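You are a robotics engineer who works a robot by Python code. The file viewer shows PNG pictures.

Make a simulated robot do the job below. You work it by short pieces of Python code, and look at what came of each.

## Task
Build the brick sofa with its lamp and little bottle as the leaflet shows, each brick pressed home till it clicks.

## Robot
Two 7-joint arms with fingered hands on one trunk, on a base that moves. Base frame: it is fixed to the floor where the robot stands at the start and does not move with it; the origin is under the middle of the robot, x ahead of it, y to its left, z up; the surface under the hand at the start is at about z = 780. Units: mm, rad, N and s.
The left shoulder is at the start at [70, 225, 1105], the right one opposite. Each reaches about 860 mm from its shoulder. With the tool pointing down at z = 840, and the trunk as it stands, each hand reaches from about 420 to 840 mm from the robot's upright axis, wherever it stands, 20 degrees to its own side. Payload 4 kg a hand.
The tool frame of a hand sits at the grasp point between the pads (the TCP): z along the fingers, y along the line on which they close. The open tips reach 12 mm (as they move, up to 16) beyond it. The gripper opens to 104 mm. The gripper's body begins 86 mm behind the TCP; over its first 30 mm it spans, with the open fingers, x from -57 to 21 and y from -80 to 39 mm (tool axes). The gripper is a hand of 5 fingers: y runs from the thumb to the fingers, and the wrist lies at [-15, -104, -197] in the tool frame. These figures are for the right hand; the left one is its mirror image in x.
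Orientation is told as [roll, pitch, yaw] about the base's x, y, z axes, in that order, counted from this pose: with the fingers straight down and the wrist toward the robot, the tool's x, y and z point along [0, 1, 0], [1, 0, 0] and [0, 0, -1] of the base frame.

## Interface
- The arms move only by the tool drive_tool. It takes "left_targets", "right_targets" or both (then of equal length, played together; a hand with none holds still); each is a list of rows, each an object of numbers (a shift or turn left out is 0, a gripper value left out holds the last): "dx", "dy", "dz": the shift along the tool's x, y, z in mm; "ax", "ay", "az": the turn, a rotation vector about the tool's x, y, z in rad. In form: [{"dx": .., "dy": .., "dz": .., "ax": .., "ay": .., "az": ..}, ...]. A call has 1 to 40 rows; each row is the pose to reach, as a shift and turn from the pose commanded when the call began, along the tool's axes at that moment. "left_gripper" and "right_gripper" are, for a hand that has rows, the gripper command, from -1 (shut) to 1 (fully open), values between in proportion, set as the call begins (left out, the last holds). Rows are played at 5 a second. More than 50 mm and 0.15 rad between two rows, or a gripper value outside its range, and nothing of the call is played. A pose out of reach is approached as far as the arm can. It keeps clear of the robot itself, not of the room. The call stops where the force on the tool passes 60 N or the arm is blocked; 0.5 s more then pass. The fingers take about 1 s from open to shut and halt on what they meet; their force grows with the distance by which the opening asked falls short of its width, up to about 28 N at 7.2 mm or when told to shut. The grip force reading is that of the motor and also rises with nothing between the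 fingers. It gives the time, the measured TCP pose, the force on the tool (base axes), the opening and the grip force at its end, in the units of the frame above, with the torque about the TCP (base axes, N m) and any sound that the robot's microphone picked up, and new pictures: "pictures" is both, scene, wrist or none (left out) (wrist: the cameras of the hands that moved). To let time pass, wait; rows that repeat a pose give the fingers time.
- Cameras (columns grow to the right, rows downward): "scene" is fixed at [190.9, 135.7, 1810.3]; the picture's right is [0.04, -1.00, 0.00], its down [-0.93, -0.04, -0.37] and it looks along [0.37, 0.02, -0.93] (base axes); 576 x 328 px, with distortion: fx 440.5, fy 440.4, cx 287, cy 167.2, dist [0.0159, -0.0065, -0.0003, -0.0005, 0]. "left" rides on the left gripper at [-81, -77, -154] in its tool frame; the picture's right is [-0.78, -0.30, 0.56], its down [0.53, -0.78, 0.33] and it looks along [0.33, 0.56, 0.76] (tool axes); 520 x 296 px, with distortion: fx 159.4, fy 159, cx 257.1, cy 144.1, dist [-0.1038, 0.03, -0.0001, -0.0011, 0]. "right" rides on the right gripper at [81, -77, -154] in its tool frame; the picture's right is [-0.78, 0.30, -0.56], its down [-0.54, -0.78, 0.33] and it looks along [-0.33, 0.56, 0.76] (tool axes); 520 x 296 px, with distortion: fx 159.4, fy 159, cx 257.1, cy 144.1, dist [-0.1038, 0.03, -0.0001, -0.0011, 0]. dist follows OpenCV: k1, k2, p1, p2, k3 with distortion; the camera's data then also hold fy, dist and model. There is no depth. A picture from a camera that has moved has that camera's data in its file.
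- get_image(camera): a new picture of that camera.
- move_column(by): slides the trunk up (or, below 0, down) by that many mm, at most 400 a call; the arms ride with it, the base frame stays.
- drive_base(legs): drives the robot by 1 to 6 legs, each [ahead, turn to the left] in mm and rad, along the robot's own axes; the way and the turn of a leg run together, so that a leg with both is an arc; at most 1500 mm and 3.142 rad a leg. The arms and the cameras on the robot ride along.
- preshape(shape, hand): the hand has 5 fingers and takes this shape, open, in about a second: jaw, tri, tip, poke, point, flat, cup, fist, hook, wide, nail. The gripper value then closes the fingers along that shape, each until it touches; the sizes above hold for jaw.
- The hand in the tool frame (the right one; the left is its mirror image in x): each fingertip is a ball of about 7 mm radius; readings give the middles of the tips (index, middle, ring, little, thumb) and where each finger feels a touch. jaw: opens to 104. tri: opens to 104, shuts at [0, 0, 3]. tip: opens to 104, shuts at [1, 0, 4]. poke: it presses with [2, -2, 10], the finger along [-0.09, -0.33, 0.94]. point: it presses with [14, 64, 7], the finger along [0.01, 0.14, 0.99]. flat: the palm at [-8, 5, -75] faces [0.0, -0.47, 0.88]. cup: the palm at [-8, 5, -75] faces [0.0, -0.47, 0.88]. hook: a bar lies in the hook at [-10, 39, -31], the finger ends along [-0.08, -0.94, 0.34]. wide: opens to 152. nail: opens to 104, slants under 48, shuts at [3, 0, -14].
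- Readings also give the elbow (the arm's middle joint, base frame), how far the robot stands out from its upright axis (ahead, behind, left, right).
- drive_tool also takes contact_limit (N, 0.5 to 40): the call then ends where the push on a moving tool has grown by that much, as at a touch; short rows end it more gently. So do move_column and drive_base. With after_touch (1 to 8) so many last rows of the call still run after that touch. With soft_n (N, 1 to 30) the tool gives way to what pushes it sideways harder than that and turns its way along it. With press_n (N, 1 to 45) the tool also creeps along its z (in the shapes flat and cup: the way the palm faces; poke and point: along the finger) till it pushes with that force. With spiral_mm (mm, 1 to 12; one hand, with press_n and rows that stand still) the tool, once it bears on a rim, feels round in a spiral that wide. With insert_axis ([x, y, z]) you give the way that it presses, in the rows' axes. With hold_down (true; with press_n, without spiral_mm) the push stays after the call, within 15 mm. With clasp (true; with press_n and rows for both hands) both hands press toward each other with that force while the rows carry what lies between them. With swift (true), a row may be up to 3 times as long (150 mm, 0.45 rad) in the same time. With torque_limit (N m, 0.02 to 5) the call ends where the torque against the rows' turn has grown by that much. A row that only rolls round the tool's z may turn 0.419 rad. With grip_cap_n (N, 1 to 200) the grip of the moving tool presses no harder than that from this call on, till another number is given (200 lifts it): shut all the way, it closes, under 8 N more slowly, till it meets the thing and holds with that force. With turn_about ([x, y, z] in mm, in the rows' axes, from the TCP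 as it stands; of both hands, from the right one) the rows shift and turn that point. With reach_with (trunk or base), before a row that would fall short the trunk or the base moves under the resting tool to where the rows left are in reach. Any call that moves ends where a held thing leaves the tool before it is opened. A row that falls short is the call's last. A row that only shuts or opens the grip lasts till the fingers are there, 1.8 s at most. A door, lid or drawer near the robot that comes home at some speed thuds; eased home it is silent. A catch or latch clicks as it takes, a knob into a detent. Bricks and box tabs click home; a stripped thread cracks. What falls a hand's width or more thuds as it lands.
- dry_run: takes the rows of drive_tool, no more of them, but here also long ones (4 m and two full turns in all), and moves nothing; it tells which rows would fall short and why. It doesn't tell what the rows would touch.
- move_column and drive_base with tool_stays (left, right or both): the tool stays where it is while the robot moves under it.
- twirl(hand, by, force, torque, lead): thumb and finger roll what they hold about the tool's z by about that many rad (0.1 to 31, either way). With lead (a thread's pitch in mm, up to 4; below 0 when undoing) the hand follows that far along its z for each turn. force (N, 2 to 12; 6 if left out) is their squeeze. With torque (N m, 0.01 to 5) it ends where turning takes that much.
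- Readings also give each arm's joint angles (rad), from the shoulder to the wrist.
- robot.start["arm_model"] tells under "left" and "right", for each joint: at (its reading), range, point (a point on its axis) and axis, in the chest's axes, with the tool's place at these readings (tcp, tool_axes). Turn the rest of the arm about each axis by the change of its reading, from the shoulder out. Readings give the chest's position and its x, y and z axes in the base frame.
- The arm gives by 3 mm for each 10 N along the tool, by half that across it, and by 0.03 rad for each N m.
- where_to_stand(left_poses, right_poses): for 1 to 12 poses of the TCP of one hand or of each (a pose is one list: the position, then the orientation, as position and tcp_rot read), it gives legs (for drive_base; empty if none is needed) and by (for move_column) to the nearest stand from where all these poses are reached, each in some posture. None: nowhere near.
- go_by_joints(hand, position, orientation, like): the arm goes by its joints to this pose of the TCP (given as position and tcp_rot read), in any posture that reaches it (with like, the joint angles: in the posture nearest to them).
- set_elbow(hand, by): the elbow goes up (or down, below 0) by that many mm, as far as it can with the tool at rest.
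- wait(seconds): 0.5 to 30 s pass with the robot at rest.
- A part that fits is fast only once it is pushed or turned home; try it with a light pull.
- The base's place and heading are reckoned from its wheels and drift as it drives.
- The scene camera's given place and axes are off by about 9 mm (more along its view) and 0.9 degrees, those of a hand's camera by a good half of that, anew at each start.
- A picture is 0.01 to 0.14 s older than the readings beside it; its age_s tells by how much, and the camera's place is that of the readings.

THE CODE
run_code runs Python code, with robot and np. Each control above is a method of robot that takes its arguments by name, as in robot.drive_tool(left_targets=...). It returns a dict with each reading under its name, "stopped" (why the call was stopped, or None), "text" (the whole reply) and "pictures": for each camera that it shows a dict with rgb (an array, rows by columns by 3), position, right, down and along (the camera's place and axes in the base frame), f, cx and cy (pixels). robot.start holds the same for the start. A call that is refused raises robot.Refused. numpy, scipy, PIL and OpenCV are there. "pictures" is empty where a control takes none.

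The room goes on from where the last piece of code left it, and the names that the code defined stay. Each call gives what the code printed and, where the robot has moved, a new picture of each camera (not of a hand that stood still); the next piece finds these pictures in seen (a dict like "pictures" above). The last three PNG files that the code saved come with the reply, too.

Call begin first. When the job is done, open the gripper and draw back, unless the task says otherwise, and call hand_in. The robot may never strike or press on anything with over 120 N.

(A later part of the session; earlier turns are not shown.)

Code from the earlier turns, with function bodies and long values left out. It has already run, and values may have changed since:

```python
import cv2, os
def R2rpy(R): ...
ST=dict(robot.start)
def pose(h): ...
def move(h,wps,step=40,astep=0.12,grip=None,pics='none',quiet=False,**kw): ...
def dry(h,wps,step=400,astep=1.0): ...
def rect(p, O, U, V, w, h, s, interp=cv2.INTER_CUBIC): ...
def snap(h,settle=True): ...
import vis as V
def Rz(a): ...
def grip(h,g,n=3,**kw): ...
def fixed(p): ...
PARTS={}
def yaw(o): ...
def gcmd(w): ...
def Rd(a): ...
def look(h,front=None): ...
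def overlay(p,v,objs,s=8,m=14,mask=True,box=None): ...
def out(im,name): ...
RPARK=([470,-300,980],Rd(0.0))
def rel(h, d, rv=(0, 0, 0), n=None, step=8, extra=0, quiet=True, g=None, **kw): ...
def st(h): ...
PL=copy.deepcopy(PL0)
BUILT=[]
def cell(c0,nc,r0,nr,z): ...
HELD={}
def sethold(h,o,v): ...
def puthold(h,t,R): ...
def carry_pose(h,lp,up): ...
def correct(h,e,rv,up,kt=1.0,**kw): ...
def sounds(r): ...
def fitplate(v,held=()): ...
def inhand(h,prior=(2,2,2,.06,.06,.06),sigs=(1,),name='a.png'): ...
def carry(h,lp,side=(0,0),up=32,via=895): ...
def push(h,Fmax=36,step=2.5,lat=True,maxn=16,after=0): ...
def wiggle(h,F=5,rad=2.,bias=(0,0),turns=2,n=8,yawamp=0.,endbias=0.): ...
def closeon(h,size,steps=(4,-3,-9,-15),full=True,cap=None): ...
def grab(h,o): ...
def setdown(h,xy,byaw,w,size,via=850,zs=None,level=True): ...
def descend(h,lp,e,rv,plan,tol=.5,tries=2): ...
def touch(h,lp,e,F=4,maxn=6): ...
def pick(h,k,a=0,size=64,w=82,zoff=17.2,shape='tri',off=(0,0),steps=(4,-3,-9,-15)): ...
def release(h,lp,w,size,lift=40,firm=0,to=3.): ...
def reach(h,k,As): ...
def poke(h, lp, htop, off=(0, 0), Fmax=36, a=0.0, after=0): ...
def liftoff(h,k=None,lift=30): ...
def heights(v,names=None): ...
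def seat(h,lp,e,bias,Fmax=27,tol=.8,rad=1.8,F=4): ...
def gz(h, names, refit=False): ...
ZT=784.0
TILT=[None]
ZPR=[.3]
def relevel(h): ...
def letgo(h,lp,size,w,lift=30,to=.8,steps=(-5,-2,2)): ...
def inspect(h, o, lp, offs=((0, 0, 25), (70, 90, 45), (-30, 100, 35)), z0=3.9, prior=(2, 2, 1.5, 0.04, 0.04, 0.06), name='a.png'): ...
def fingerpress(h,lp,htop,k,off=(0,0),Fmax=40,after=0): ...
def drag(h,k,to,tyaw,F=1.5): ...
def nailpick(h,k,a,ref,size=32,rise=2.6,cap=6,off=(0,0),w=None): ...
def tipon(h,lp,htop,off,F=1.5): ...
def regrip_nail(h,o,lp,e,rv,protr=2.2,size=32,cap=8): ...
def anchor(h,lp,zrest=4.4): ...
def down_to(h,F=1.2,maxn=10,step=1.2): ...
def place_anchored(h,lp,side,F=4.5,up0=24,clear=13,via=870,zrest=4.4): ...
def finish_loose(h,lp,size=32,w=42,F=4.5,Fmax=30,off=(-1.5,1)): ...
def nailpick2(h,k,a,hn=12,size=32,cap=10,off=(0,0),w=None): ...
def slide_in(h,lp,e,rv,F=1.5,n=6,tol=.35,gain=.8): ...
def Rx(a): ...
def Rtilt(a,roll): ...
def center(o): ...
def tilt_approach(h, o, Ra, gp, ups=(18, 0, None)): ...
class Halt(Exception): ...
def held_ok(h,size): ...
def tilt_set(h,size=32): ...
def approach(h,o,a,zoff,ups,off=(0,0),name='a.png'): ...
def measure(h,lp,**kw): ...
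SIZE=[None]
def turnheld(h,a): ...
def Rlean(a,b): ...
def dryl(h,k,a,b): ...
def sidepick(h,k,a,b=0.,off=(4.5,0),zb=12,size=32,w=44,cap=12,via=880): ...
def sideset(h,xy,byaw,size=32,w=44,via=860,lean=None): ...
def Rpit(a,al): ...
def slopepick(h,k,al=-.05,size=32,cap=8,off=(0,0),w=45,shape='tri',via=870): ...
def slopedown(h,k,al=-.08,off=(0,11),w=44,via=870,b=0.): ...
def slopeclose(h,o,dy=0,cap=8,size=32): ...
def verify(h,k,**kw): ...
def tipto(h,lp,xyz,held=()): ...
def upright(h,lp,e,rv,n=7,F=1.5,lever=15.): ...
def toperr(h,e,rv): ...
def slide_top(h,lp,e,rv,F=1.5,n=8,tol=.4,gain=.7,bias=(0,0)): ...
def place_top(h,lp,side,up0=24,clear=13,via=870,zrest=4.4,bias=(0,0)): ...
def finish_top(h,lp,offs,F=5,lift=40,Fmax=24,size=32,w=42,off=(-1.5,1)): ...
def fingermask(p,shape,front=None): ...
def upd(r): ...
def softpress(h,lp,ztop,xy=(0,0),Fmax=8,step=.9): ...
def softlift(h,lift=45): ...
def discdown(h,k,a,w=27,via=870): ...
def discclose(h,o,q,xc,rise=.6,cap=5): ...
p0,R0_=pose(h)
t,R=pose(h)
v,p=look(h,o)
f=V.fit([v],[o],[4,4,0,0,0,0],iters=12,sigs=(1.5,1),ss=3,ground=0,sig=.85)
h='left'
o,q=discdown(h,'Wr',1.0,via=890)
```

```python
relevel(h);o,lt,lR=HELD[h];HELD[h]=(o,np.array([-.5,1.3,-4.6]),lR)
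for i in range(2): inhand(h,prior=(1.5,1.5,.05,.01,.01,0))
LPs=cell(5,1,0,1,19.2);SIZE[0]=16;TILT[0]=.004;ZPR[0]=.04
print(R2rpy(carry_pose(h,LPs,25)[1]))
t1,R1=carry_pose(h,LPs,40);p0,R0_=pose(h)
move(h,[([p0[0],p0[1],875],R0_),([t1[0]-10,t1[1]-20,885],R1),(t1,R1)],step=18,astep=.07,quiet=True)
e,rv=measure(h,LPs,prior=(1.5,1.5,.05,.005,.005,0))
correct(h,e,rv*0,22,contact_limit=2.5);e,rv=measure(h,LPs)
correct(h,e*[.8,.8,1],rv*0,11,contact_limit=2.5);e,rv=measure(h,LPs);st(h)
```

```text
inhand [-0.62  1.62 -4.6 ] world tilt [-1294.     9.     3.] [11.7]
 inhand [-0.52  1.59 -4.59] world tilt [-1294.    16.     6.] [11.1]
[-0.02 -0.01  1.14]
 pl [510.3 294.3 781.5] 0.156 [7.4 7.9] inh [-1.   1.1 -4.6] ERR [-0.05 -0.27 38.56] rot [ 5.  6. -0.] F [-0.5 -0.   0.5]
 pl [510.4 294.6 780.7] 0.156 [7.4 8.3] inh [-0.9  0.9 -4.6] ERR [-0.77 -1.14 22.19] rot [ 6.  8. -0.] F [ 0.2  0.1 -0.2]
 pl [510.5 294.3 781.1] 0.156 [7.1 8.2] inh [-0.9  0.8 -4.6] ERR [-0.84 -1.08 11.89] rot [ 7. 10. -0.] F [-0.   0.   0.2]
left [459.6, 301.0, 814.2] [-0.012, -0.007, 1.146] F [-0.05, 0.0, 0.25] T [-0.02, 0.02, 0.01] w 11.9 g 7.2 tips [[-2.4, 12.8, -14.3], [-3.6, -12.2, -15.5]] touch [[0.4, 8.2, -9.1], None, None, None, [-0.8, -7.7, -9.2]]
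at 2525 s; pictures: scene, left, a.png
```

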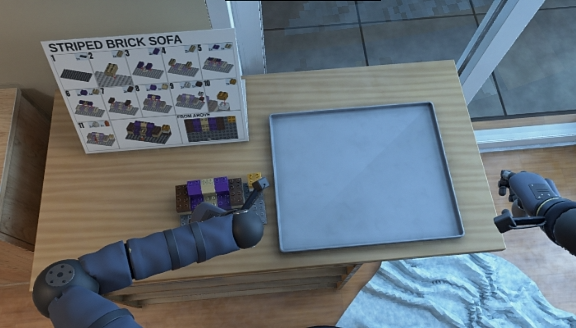

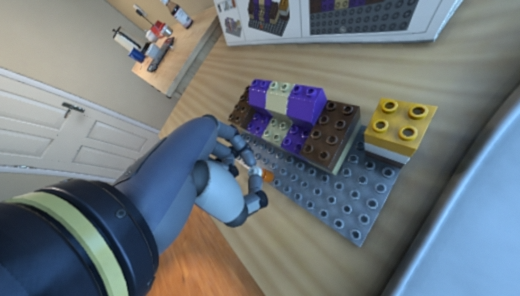

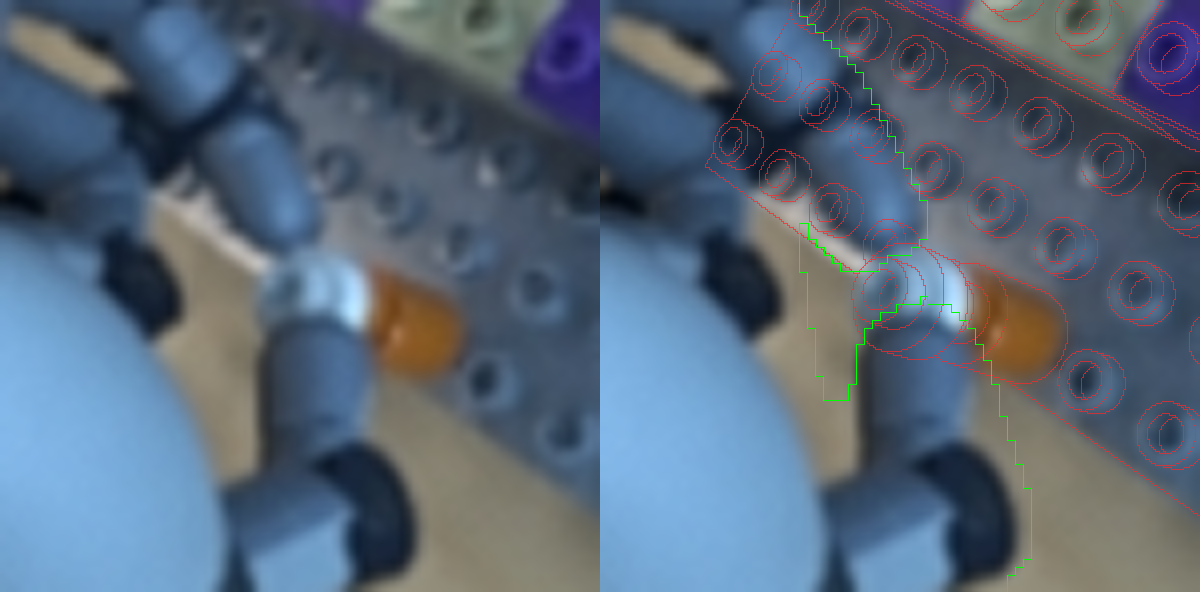

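```python
B2=np.array([0,.3,0])
correct(h,(e-B2)*[.7,.7,1],rv*0,7.5,contact_limit=2);e,rv=measure(h,LPs)
for i in range(4):
    if np.abs((e-B2)[:2]).max()<.4: break
    rel(h,PL['R']@np.r_[-(e-B2)[:2]*.6,0],n=2,extra=1);e,rv=measure(h,LPs)
for i in range(9):
    d=-(e-B2)[:2]*.5*(np.abs((e-B2)[:2])>.35)
    r=rel(h,PL['R']@np.r_[d,-.9],n=1,extra=2);e,rv=measure(h,LPs)
    if ST[h+'_mean force'][2]>.9: break
st(h)
```

```text
pl [510.4 294.1 780.9] 0.156 [7.2 8.6] inh [-0.7  0.7 -4.6] ERR [-0.95 -0.06  7.56] rot [ 9. 12. -0.] F [-0.2 -0.  -0.2]
 pl [510.8 294.5 780.7] 0.157 [6.9 7.7] inh [-0.6  0.7 -4.6] ERR [ 0.76 -0.2   7.53] rot [10. 13. -0.] F [-0.  -0.  -0.4]
 pl [510.4 294.5 779.7] 0.156 [6.6 7.8] inh [-0.5  0.2 -4.6] ERR [-0.6  -0.43  7.34] rot [11. 15. -0.] F [-0.3  0.1  0.1]
 pl [510.6 294.6 780.2] 0.156 [6.5 7.3] inh [-0.5  0.7 -4.6] ERR [1.01 0.87 7.31] rot [12. 16. -0.] F [-0.3 -0.2 -0.1]
 pl [510.6 294.7 780.1] 0.157 [7.5 9.3] inh [-0.6  0.8 -4.6] ERR [1.05 0.83 7.25] rot [14. 17. -0.] F [-0.1 -0.1  0.6]
 pl [511.  294.4 780.5] 0.157 [6.7 9.8] inh [-1.   1.1 -4.6] ERR [0.72 1.03 7.12] rot [15. 19. -0.] F [-0.4 -0.1 -0.5]
 pl [510.7 294.5 780.9] 0.157 [6.7 9.1] inh [-1.1  1.2 -4.6] ERR [0.58 0.99 5.41] rot [17. 21. -0.] F [-0.2 -0.1  0.1]
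 pl [510.5 295.1 780. ] 0.156 [7.1 8.6] inh [-1.4  0.5 -4.6] ERR [0.45 0.16 4.32] rot [18. 21. -0.] F [0.1 0.3 0.4]
 pl [510.4 294.6 780.6] 0.156 [9.1 9.8] inh [-1.   0.2 -4.6] ERR [-0.88  0.19  4.14] rot [18. 22. -0.] F [0.2 0.4 0.2]
 pl [510.8 294.6 781.6] 0.157 [7.5 9. ] inh [-1.2  0.4 -4.6] ERR [-0.65 -0.81  3.98] rot [18. 23. -0.] F [-0.1  0.5  0.2]
 pl [510.8 294.5 780.2] 0.156 [ 7.6 10.6] inh [-1.3  0.4 -4.6] ERR [-0.11 -0.43  3.16] rot [12. 20. -0.] F [0.4 0.4 2.3]
left [460.0, 302.7, 804.3] [-0.018, -0.003, 1.146] F [0.41, 0.4, 2.26] T [0.04, 0.04, -0.01] w 11.5 g 6.7 tips [[-4.4, 13.3, -14.2], [-2.9, -13.0, -14.9]] touch [[-2.2, 7.9, -9.1], None, None, None, [-1.3, -7.1, -9.0]]
at 2538 s; pictures: scene, left, a.png
```

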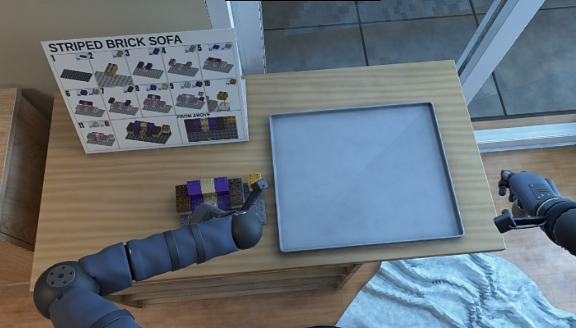

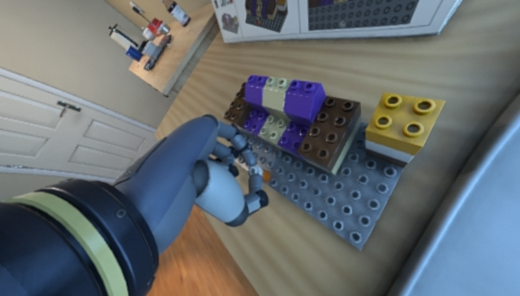

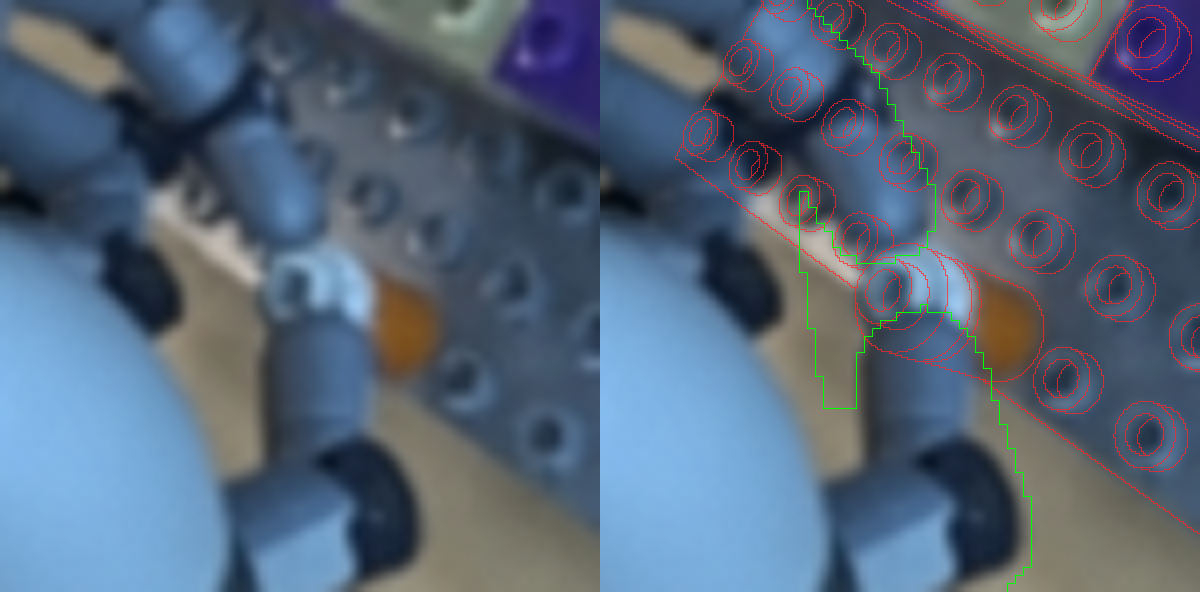

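```python
TILT[0]=.02;got=[]
_u2=upd
def upd(r):
    if r.get('heard'): got.append(r['heard'])
    return _u2(r)
for i in range(10):
    F=np.array(ST[h+'_mean force'])
    r=rel(h,np.r_[np.clip(F[:2]*.25,-.3,.3),-.9],n=1,extra=2);e,rv=measure(h,LPs)
    if got or ST[h+'_mean force'][2]>7.5: break
st(h);print(got)
```

```text
pl [510.4 294.8 781. ] 0.156 [6.8 9.7] inh [-1.   0.9 -4.6] ERR [-0.29  0.87  2.24] rot [34. 46. -0.] F [-0.4 -0.4  2.7]
 pl [510.4 294.8 781. ] 0.156 [6.9 9.8] inh [-1.   1.  -4.6] ERR [-0.33  0.89  1.85] rot [52. 69. -0.] F [-0.  -0.4  4.5]
 pl [510.5 295.1 781. ] 0.155 [6.6 7.9] inh [-1.   1.5 -4.6] ERR [-0.17  1.31  1.04] rot [61. 81. -0.] F [-0.3  0.   3.9]
 pl [510.6 294.7 781.6] 0.155 [6.3 9.4] inh [-1.   1.3 -4.6] ERR [-0.38  1.2   0.4 ] rot [73. 90. -0.] F [-0.8  0.5  4.6]
 pl [510.2 294.3 780.5] 0.156 [ 7.4 10.2] inh [-0.6  1.2 -4.6] ERR [-0.49  1.19 -0.27] rot [ 75. 107.  -0.] F [0.2 0.4 4.5]
 pl [510.5 294.6 780.6] 0.156 [7.  8.9] inh [-0.2  1.1 -4.6] ERR [-1.03  1.53 -0.89] rot [ 81. 100.  -0.] F [-0.2 -1.   5.4]
 pl [510.8 294.7 780.4] 0.156 [7.2 9.5] inh [-0.2  0.8 -4.6] ERR [-1.22  1.35 -1.02] rot [80. 89. -0.] F [-0.2 -0.8  5.3]
   HEARD click at 2547.6
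 pl [510.7 294.5 780.1] 0.156 [ 7.4 12.3] inh [-0.1  1.  -4.6] ERR [-1.15  1.38 -1.82] rot [73. 88. -0.] F [-1.1  0.2  7.3]
left [459.4, 303.7, 799.5] [-0.019, -0.002, 1.146] F [-1.1, 0.16, 7.33] T [-0.01, 0.03, -0.02] w 13.0 g 6.6 tips [[-3.5, 13.8, -13.5], [-1.9, -13.0, -16.0]] touch [[-0.8, 9.5, -9.8], None, None, None, [-1.2, -6.6, -9.7]]
['click']
at 2548 s; pictures: scene, left, a.png
```

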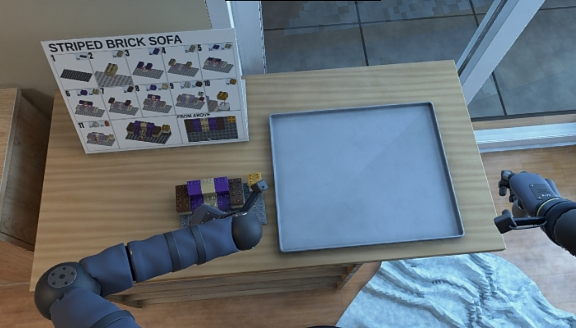

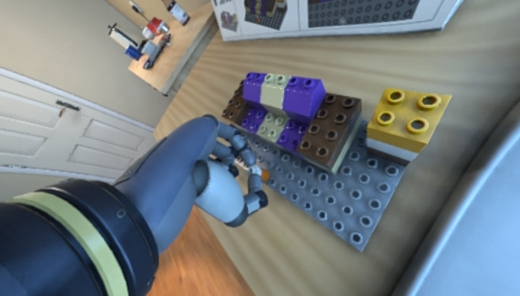

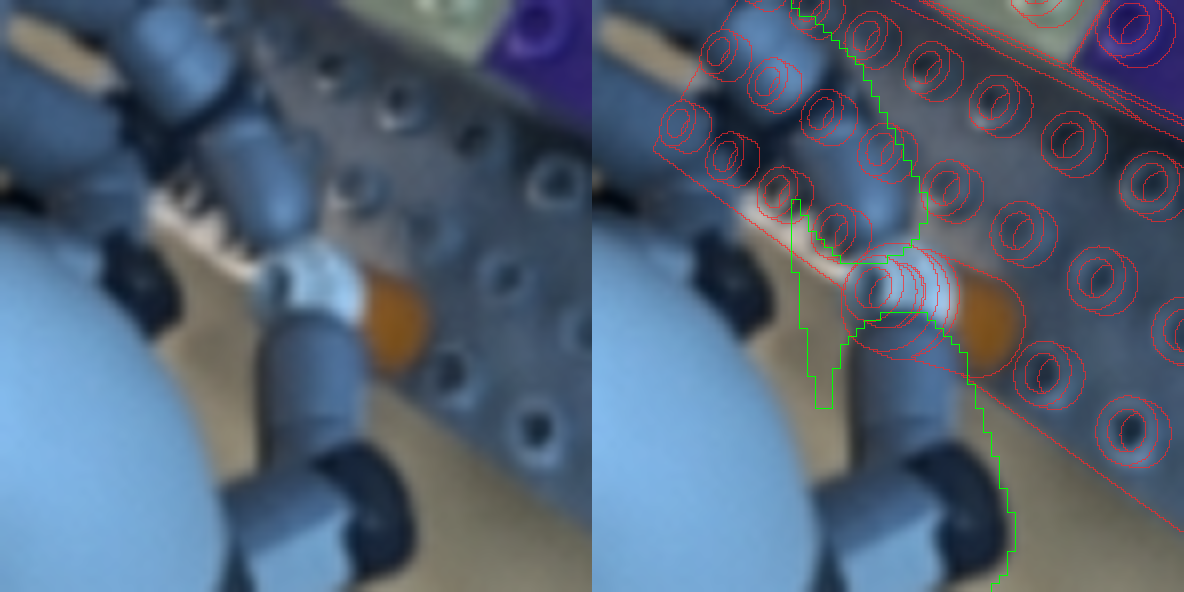

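```python
got.clear()
for i in range(10):
    F=np.array(ST[h+'_mean force'])
    if F[2]<2.0: break
    rel(h,np.r_[np.clip(F[:2]*.3,-.4,.4),1.0],n=1,extra=2);print(ST[h+'_mean force'])
for s in (9,12,15,19,28): grip(h,gcmd(s),3)
st(h);r=rel(h,(0,0,10),step=2.5,contact_limit=2);r=rel(h,(0,0,30),step=6,contact_limit=3)
o=HELD.pop(h)[0];PARTS.pop('Wr',None);SIZE[0]=None;BUILT.append((o,LPs))
move(h,[(PL['t']+PL['R']@(LPs+[-10,0,75]),Rd(yaw(PL)+.5))],quiet=True)
e,rv=verify(h,'Wr',offs=((-5,15,48),(-30,80,48),(40,70,60)),prior=(1.5,1.5,1.5,.05,.05,0));print(got,PARTS)
```

```text
[-0.21, 0.36, 6.3]
[-0.13, 0.09, 4.81]
[0.24, 1.18, 2.95]
[-0.24, 0.79, 1.17]
left [458.9, 302.0, 800.5] [-0.017, -0.002, 1.144] F [-0.05, 0.01, -0.06] T [0.01, -0.02, 0.03] w 28.1 g 0.0 tips [[-2.2, 21.1, -13.5], [-2.8, -21.3, -15.1]] touch None
 inspect Wr ERR [-0.15  0.34 -0.31] rot [46.  7.  1.] [ 9.5  9.4 11.2] sd [0.08 0.05 0.25]
[] {}
at 2565 s; pictures: scene, left, a.png
```

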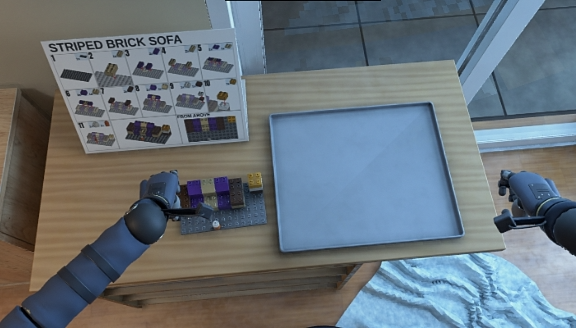

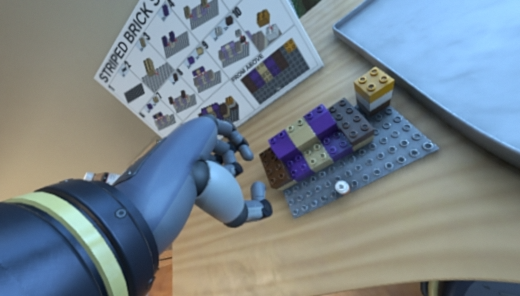

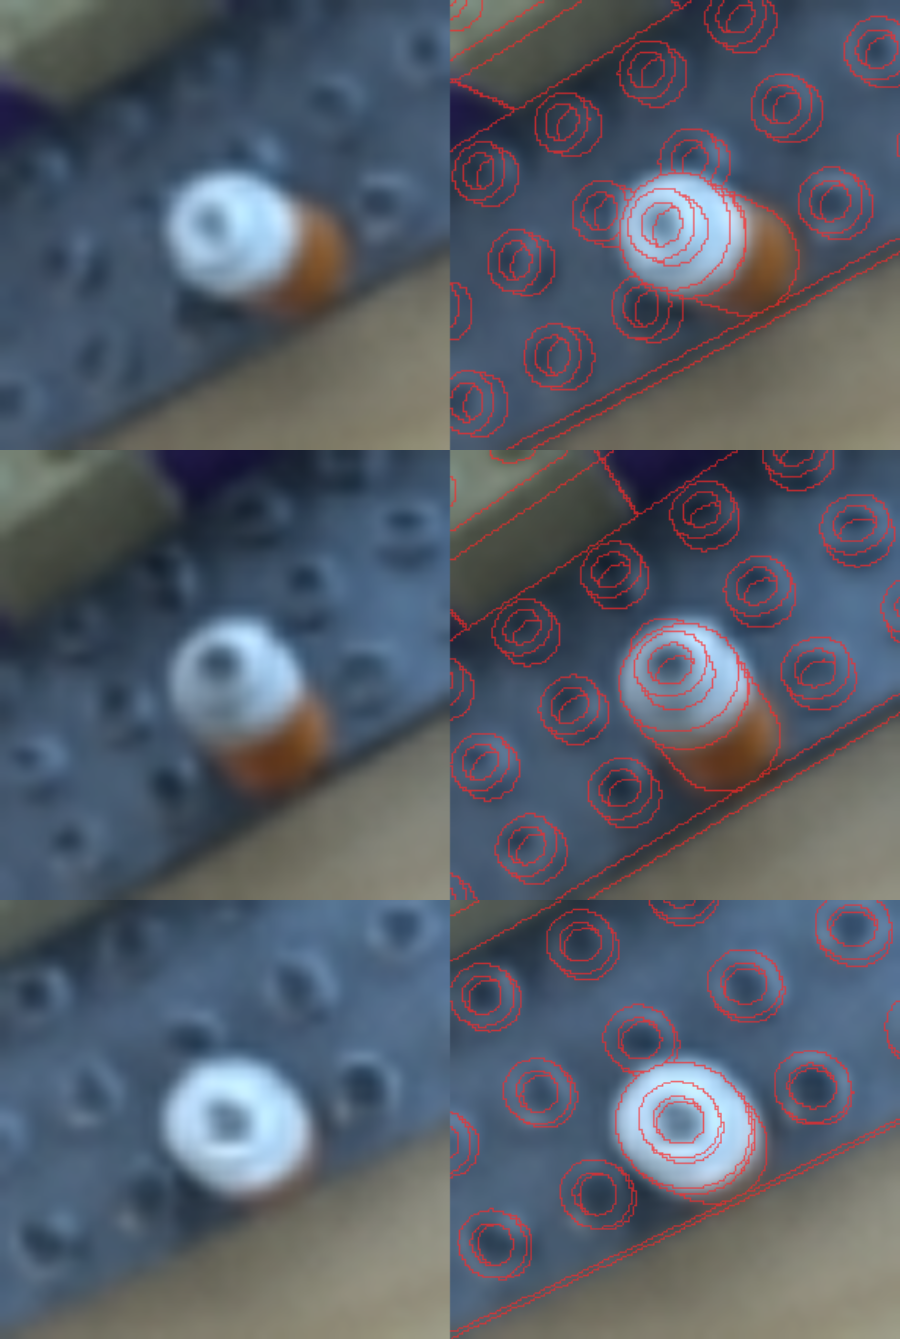

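```python
move(h,[([450,380,905],Rd(0))],quiet=True)
upd(robot.preshape(shape='tip',hand=h));grip(h,gcmd(20),3)
for pos,a,b in (([470,250,880],-1.2,.9),([470,260,880],-1.0,.8),([490,330,885],-.9,.9),([500,400,880],-.6,.9)):
    Rt=Rlean(a,b);cam=np.array(pos)+Rt@[-81,-77,-154];wr=np.array(pos)+Rt@[15,-104,-197]
    print(pos,a,b,'cam',cam.round(),'wrist',wr.round(),dry(h,[(np.array(pos)+[0,0,30],Rt),(pos,Rt)]).split('\n')[0][:140])
```

```text
[470, 250, 880] -1.2 0.9 cam [283. 260. 912.] wrist [ 297.  294. 1014.] every row is in reach
[470, 260, 880] -1.0 0.8 cam [288. 235. 929.] wrist [ 304.  277. 1028.] every row is in reach
[490, 330, 885] -0.9 0.9 cam [308. 284. 917.] wrist [ 312.  321. 1019.] every row is in reach
[500, 400, 880] -0.6 0.9 cam [340. 302. 912.] wrist [ 332.  339. 1014.] every row is in reach
at 2569 s; pictures: scene, left
```

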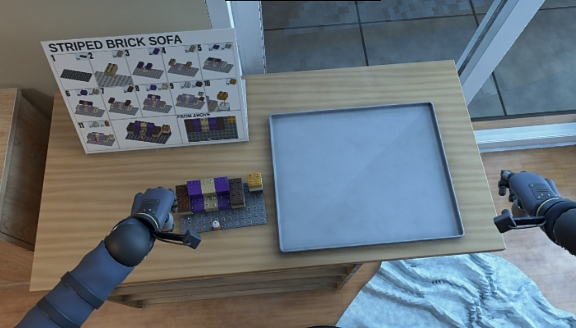

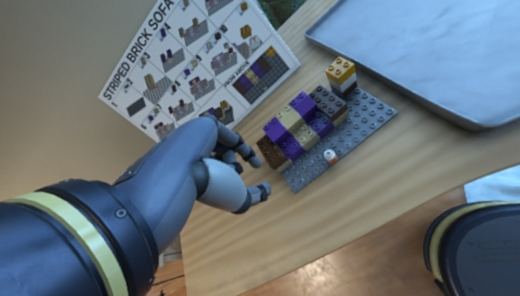

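```python
ims=[]
for pos,a,b in (([500,400,885],-.6,.9),([495,440,868],-.55,1.0)):
    Rt=Rlean(a,b)
    txt=dry(h,[(pos,Rt)]).split('\n')[0]
    if not txt.startswith('every'): print(txt[:200]);continue
    move(h,[(pos,Rt)],step=15,astep=.08,quiet=True,contact_limit=5)
    v,p=look(h);f=fitplate(v);print(PL['t'],yaw(PL),f['rms'],'cam',v[2].round());heights(v)
    ps=[snap(h,settle=False) for i in range(4)];q=dict(p);q['rgb']=np.mean([x['rgb'].astype(np.float32) for x in ps],0)
    O=PL['t']+PL['R']@[-8,125,95];im=rect(fixed(q),O,-PL['R'][:,1],(0,0,-1),250,125,7);ims.append(im)
out(np.vstack(ims),'b.png');print(got)
```

```text
[508.3  292.99 779.57] 0.15401325905602148 [np.float64(7.8)] cam [339. 299. 918.]
 heights T24a 3.10(0.30), P24b -0.83(0.75), P24a 0.06(0.78), T24b 11.23(0.19), T24c 0.70(0.55), Ppb -0.02(0.08), Tp -0.06(0.05), Ppa 0.01(0.07), P22a 1.73(1.31), T22 -2.27(0.72), P22b -6.32(0.90), B24a -0.04(0.04), B24b 0.34(0.05), Psb 0.13(0.06), Ts 0.62(0.05), Psa 0.85(0.09), B22 0.00(2.73), W22 -0.05(0.31), G22 0.04(0.04), Or 0.92(0.22), Wr -0.32(0.04)
[509.1  293.99 779.68] 0.15597733237964234 [np.float64(7.4)] cam [339. 333. 885.]
numpy/_core/fromnumeric.py:3860: RuntimeWarning: Mean of empty slice.
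  return _methods._mean(a, axis=axis, dtype=dtype,
numpy/_core/_methods.py:144: RuntimeWarning: invalid value encountered in scalar divide
  ret = ret.dtype.type(ret / rcount)
 heights T24a 0.46(0.50), P24b -3.42(0.63), P24a 0.38(0.39), T24b nan(nan), T24c -0.31(0.15), Ppb -0.40(0.08), Tp -0.02(0.04), Ppa -0.08(0.05), P22a -1.24(0.84), T22 -1.60(0.74), P22b -3.46(1.13), B24a -0.02(0.04), B24b 0.32(0.03), Psb 0.03(0.03), Ts 0.23(0.03), Psa 0.78(0.08), B22 hidden, W22 hidden, G22 hidden, Or 0.66(0.17), Wr -0.33(0.03)
[]
at 2576 s; pictures: scene, left, b.png
```

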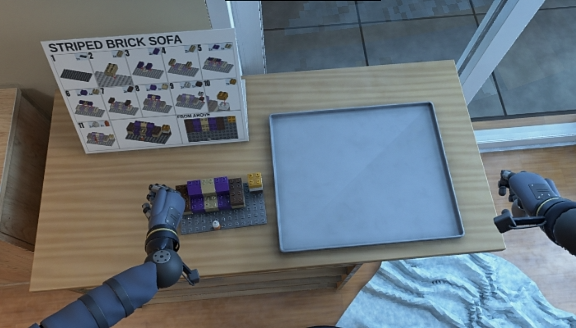

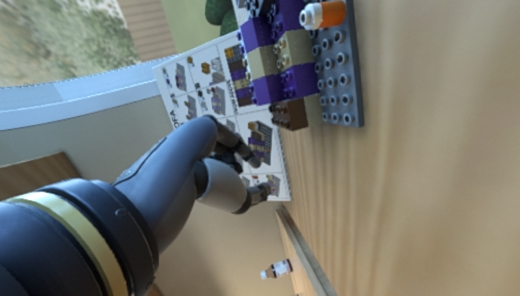

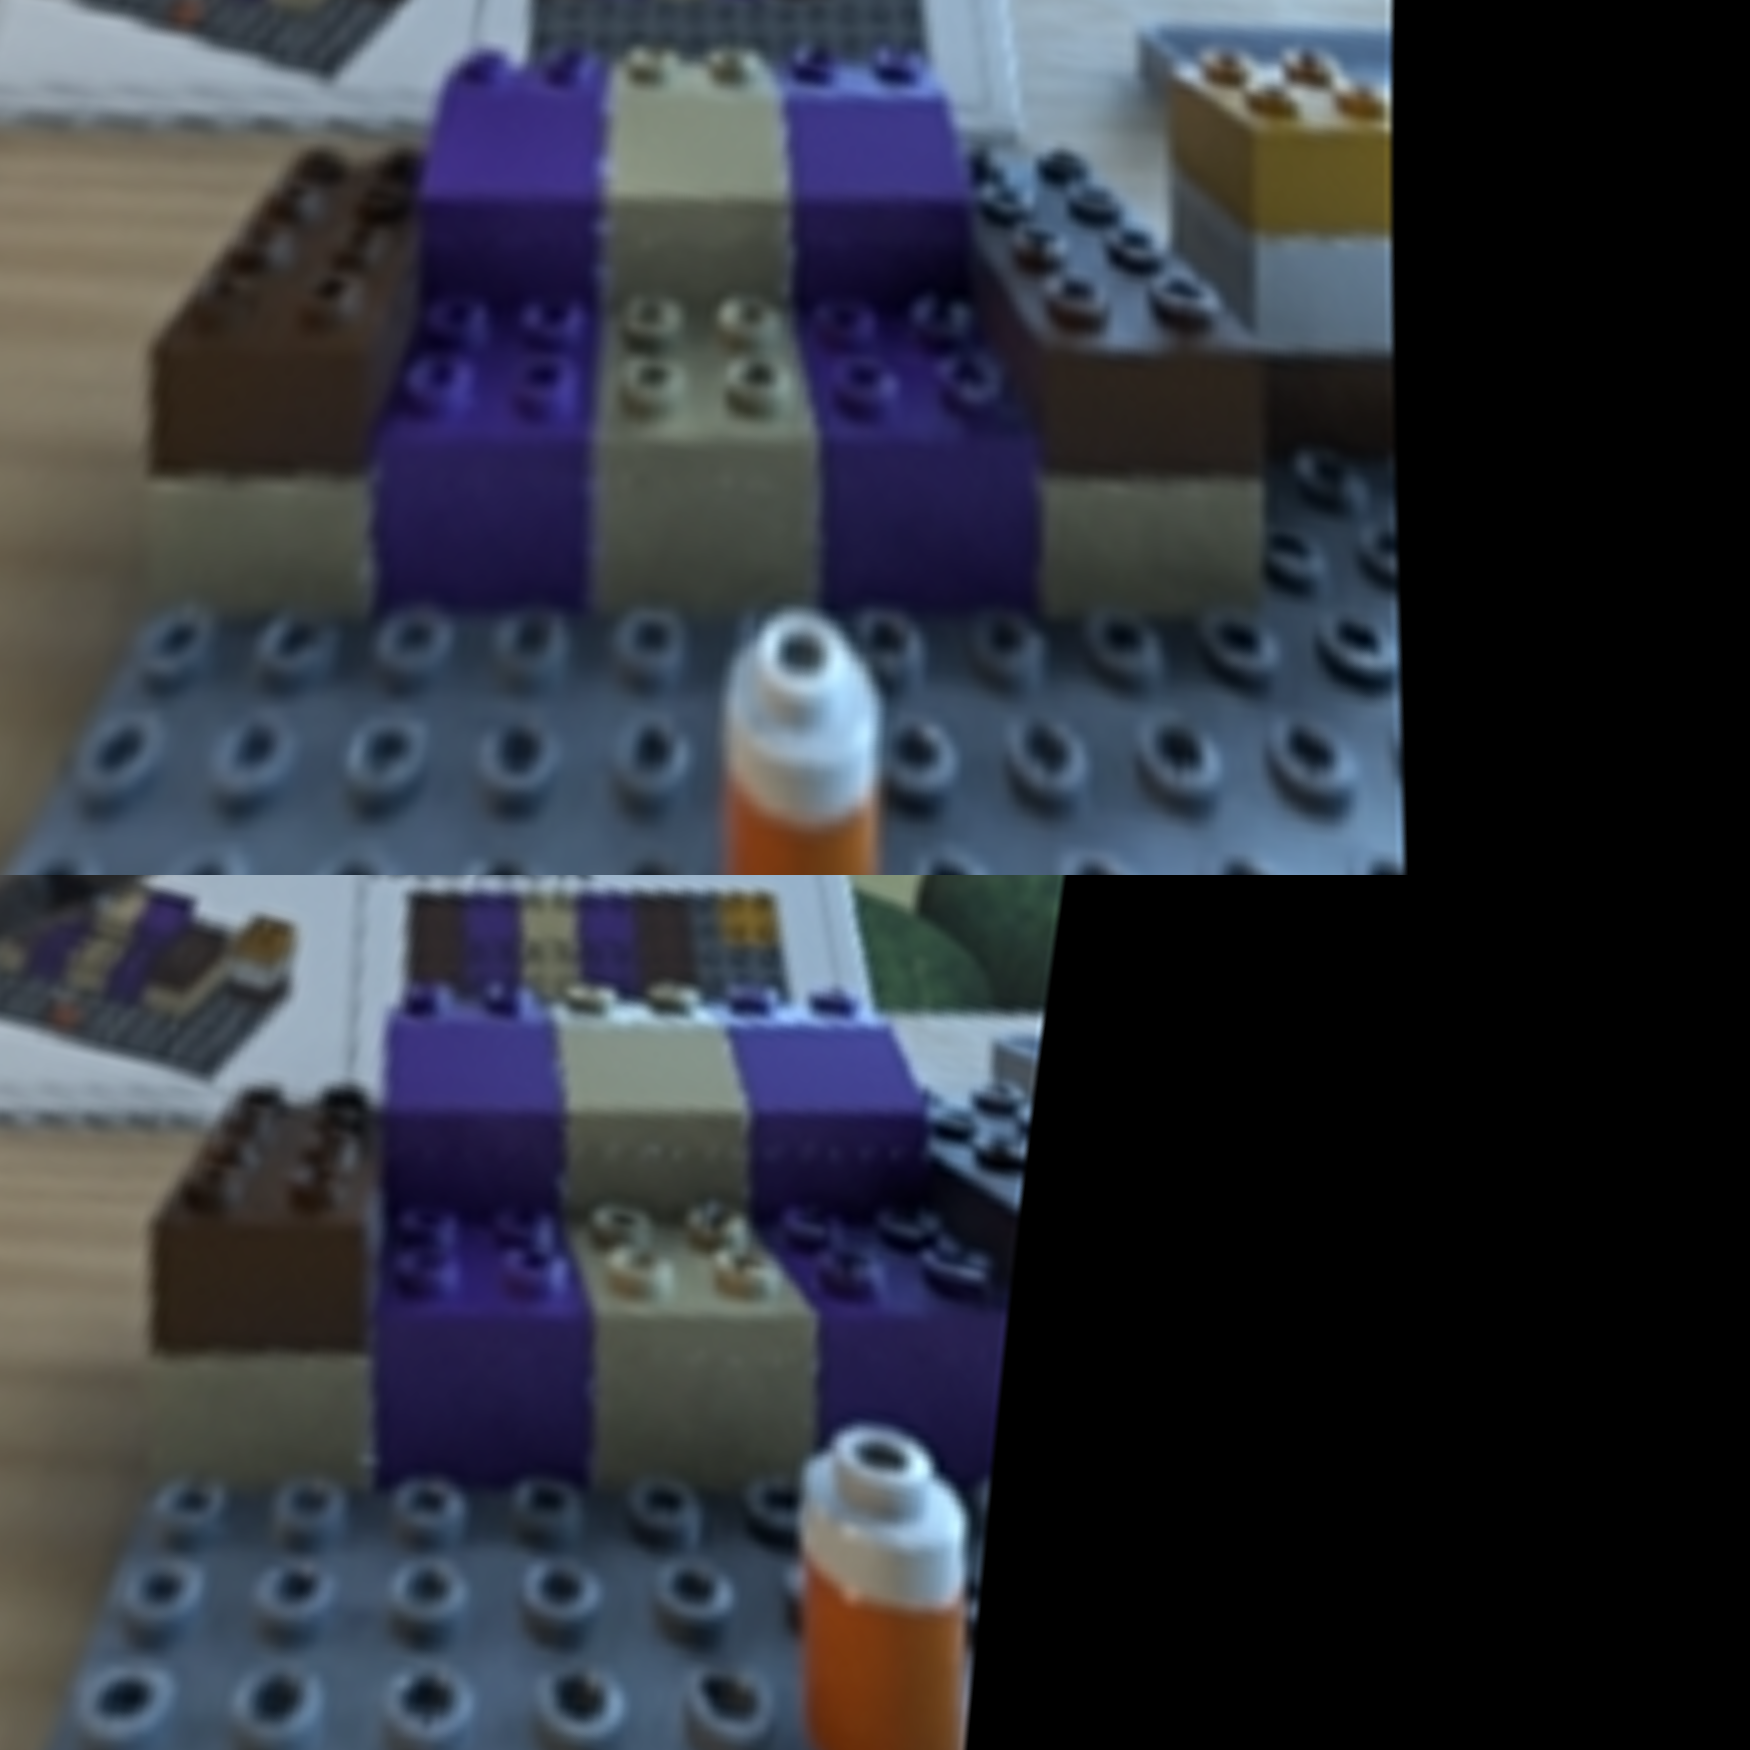

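```python
move(h,[([495,440,910],Rlean(-.55,1.0)),([490,305,910],Rlean(-.6,.9)),([470,295,890],Rlean(-.6,.9))],step=18,astep=.08,quiet=True,contact_limit=5)
v,p=look(h);f=fitplate(v);print(PL['t'],yaw(PL),f['rms']);heights(v,['B22','W22','G22','B24a','Psb','Wr'])
ps=[snap(h,settle=False) for i in range(4)];q=dict(p);q['rgb']=np.mean([x['rgb'].astype(np.float32) for x in ps],0)
O=PL['t']+PL['R']@[24,130,90];out(rect(fixed(q),O,-PL['R'][:,1],(0,0,-1),260,170,6),'b.png')
move(h,[([470,310,950],Rlean(-.6,.9)),([450,470,990],Rd(.3))],step=25,astep=.1,quiet=True)
for hh in('left','right'):
    upd(robot.preshape(shape='jaw',hand=hh));grip(hh,1,6,grip_cap_n=200)
upd(robot.wait(seconds=3));st('left');st('right');print('sounds',got)
s=robot.get_image(camera='scene')['pictures']['scene']
s0=robot.start['pictures']['scene']
out(np.hstack([cv2.resize(np.ascontiguousarray(x['rgb'][20:290,20:490]).astype(np.uint8),None,fx=1.9,fy=1.9,interpolation=cv2.INTER_CUBIC) for x in (s0,s)]),'c.png')
```

```text
[508.2  293.45 780.14] 0.15396550477214424 [np.float64(8.2)]
 heights B24a -0.23(0.06), Psb 0.11(0.12), B22 -1.50(0.41), W22 0.19(0.15), G22 -0.20(0.12), Wr -0.17(0.09)
left [447.8, 469.8, 994.6] [0.004, -0.003, 0.298] F [-0.05, 0.02, 0.09] T [0.02, 0.0, 0.04] w 96.4 g 0.0 tips [[-6.2, 57.4, 2.7], [11.4, 59.0, 3.9], [0.5, -59.2, 0.8]] touch None
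right [469.9, -297.6, 980.0] [0.0, 0.0, -0.003] F [-0.22, 0.16, -0.04] T [-0.01, -0.02, 0.0] w 102.9 g 0.0 tips [[5.6, 54.8, 3.4], [-10.7, 58.8, 4.2], [0.2, -60.3, 1.3]] touch None
sounds []
at 2597 s; pictures: scene, right, left, b.png, c.png
```

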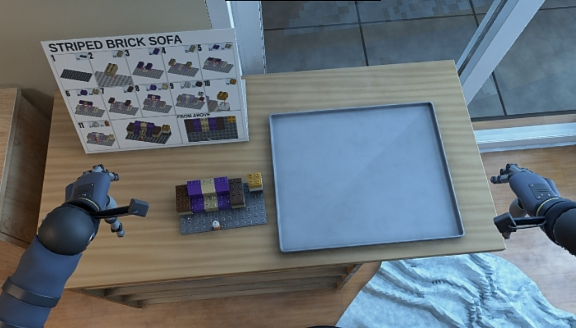

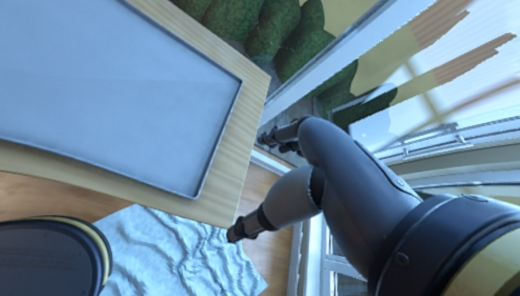

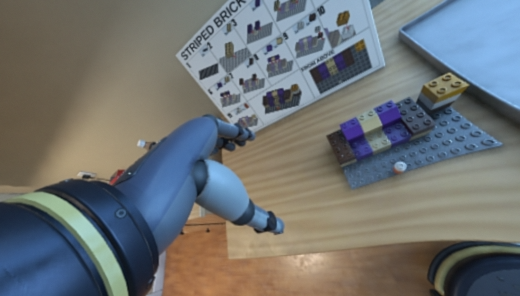

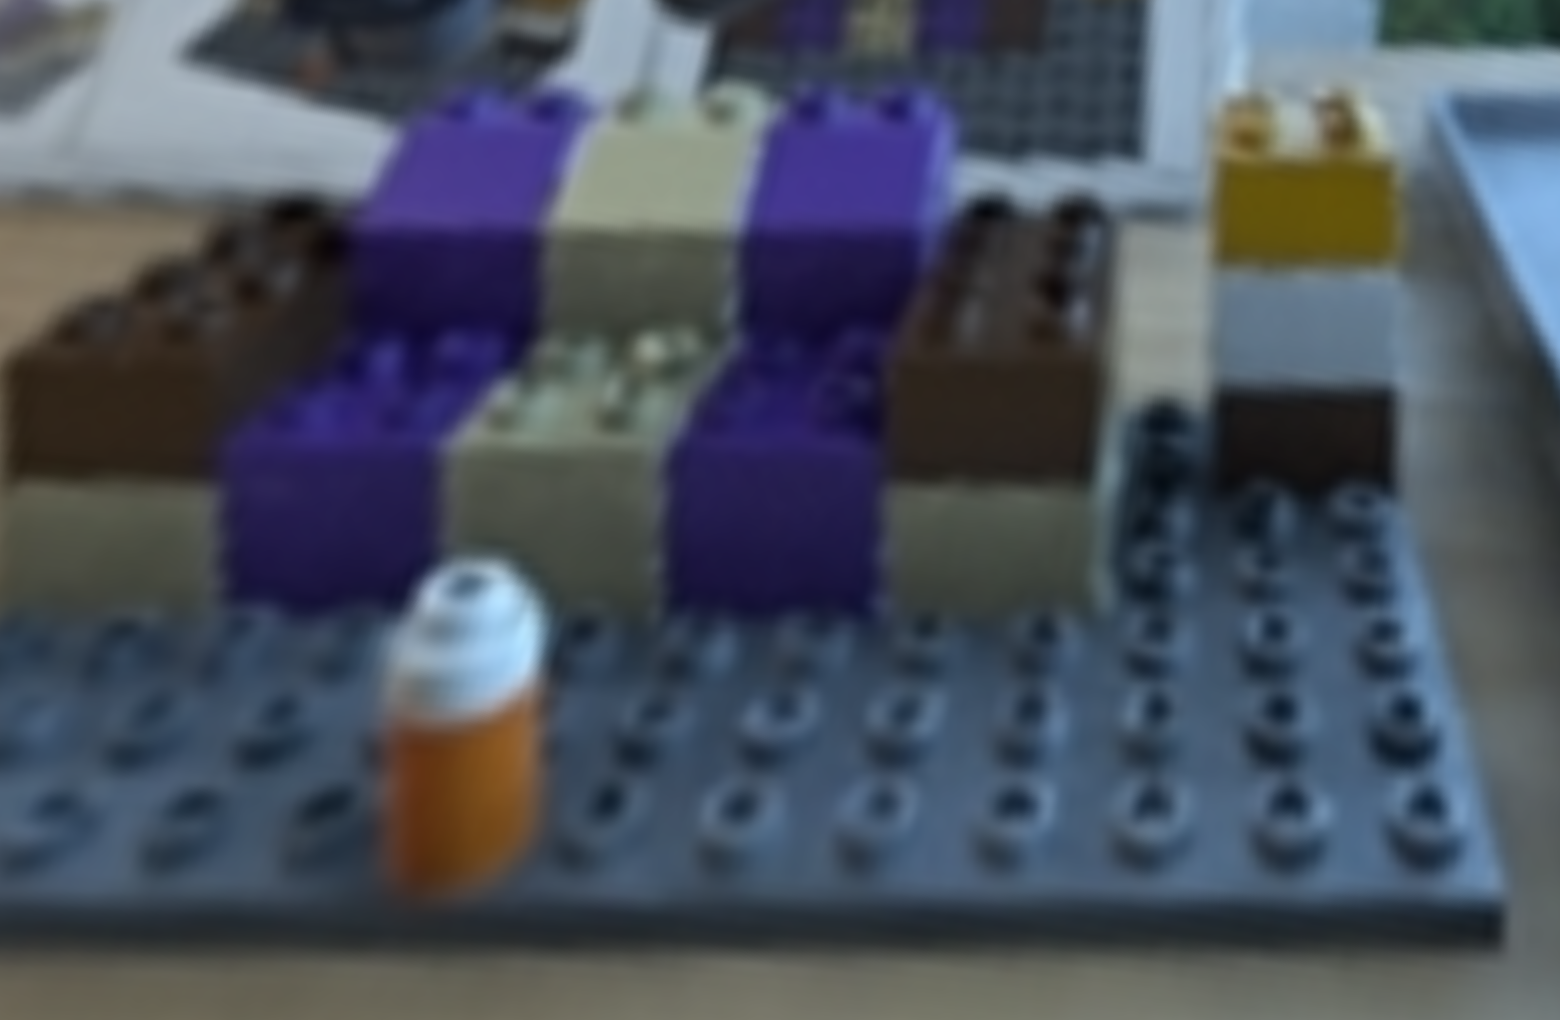

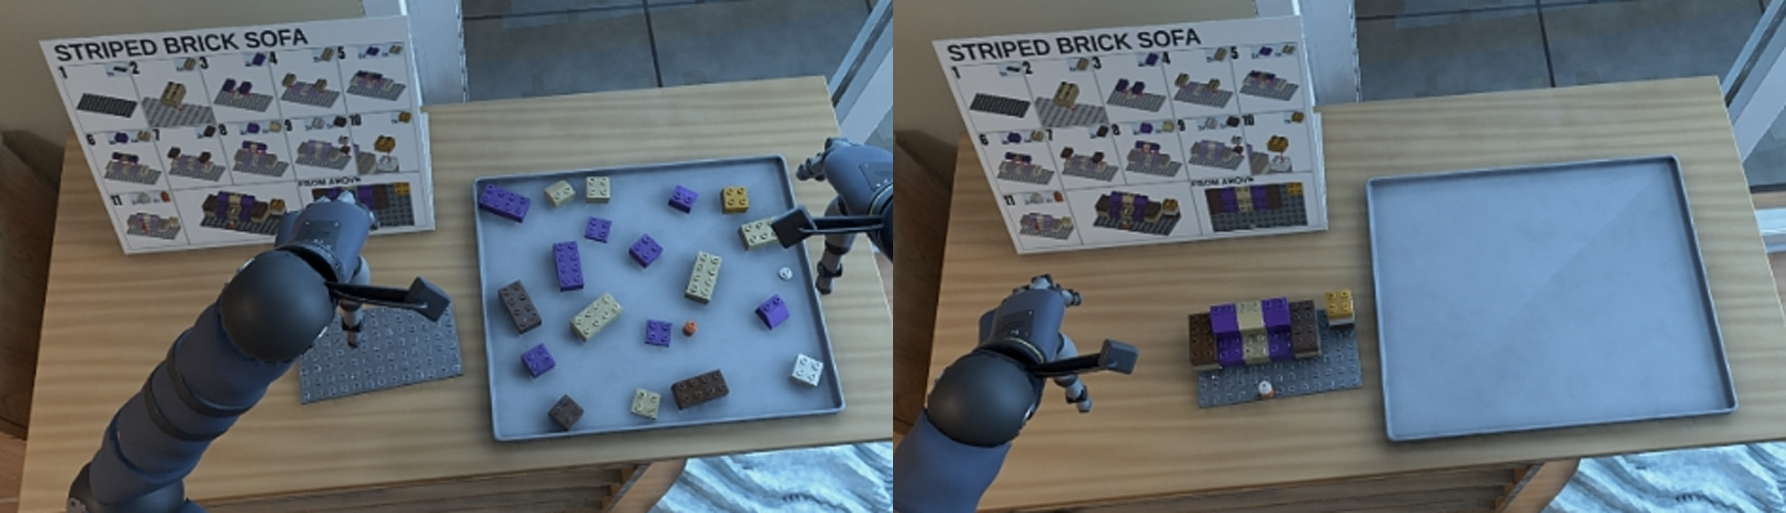

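Request:
hand_in()

```text
Handed in.
```

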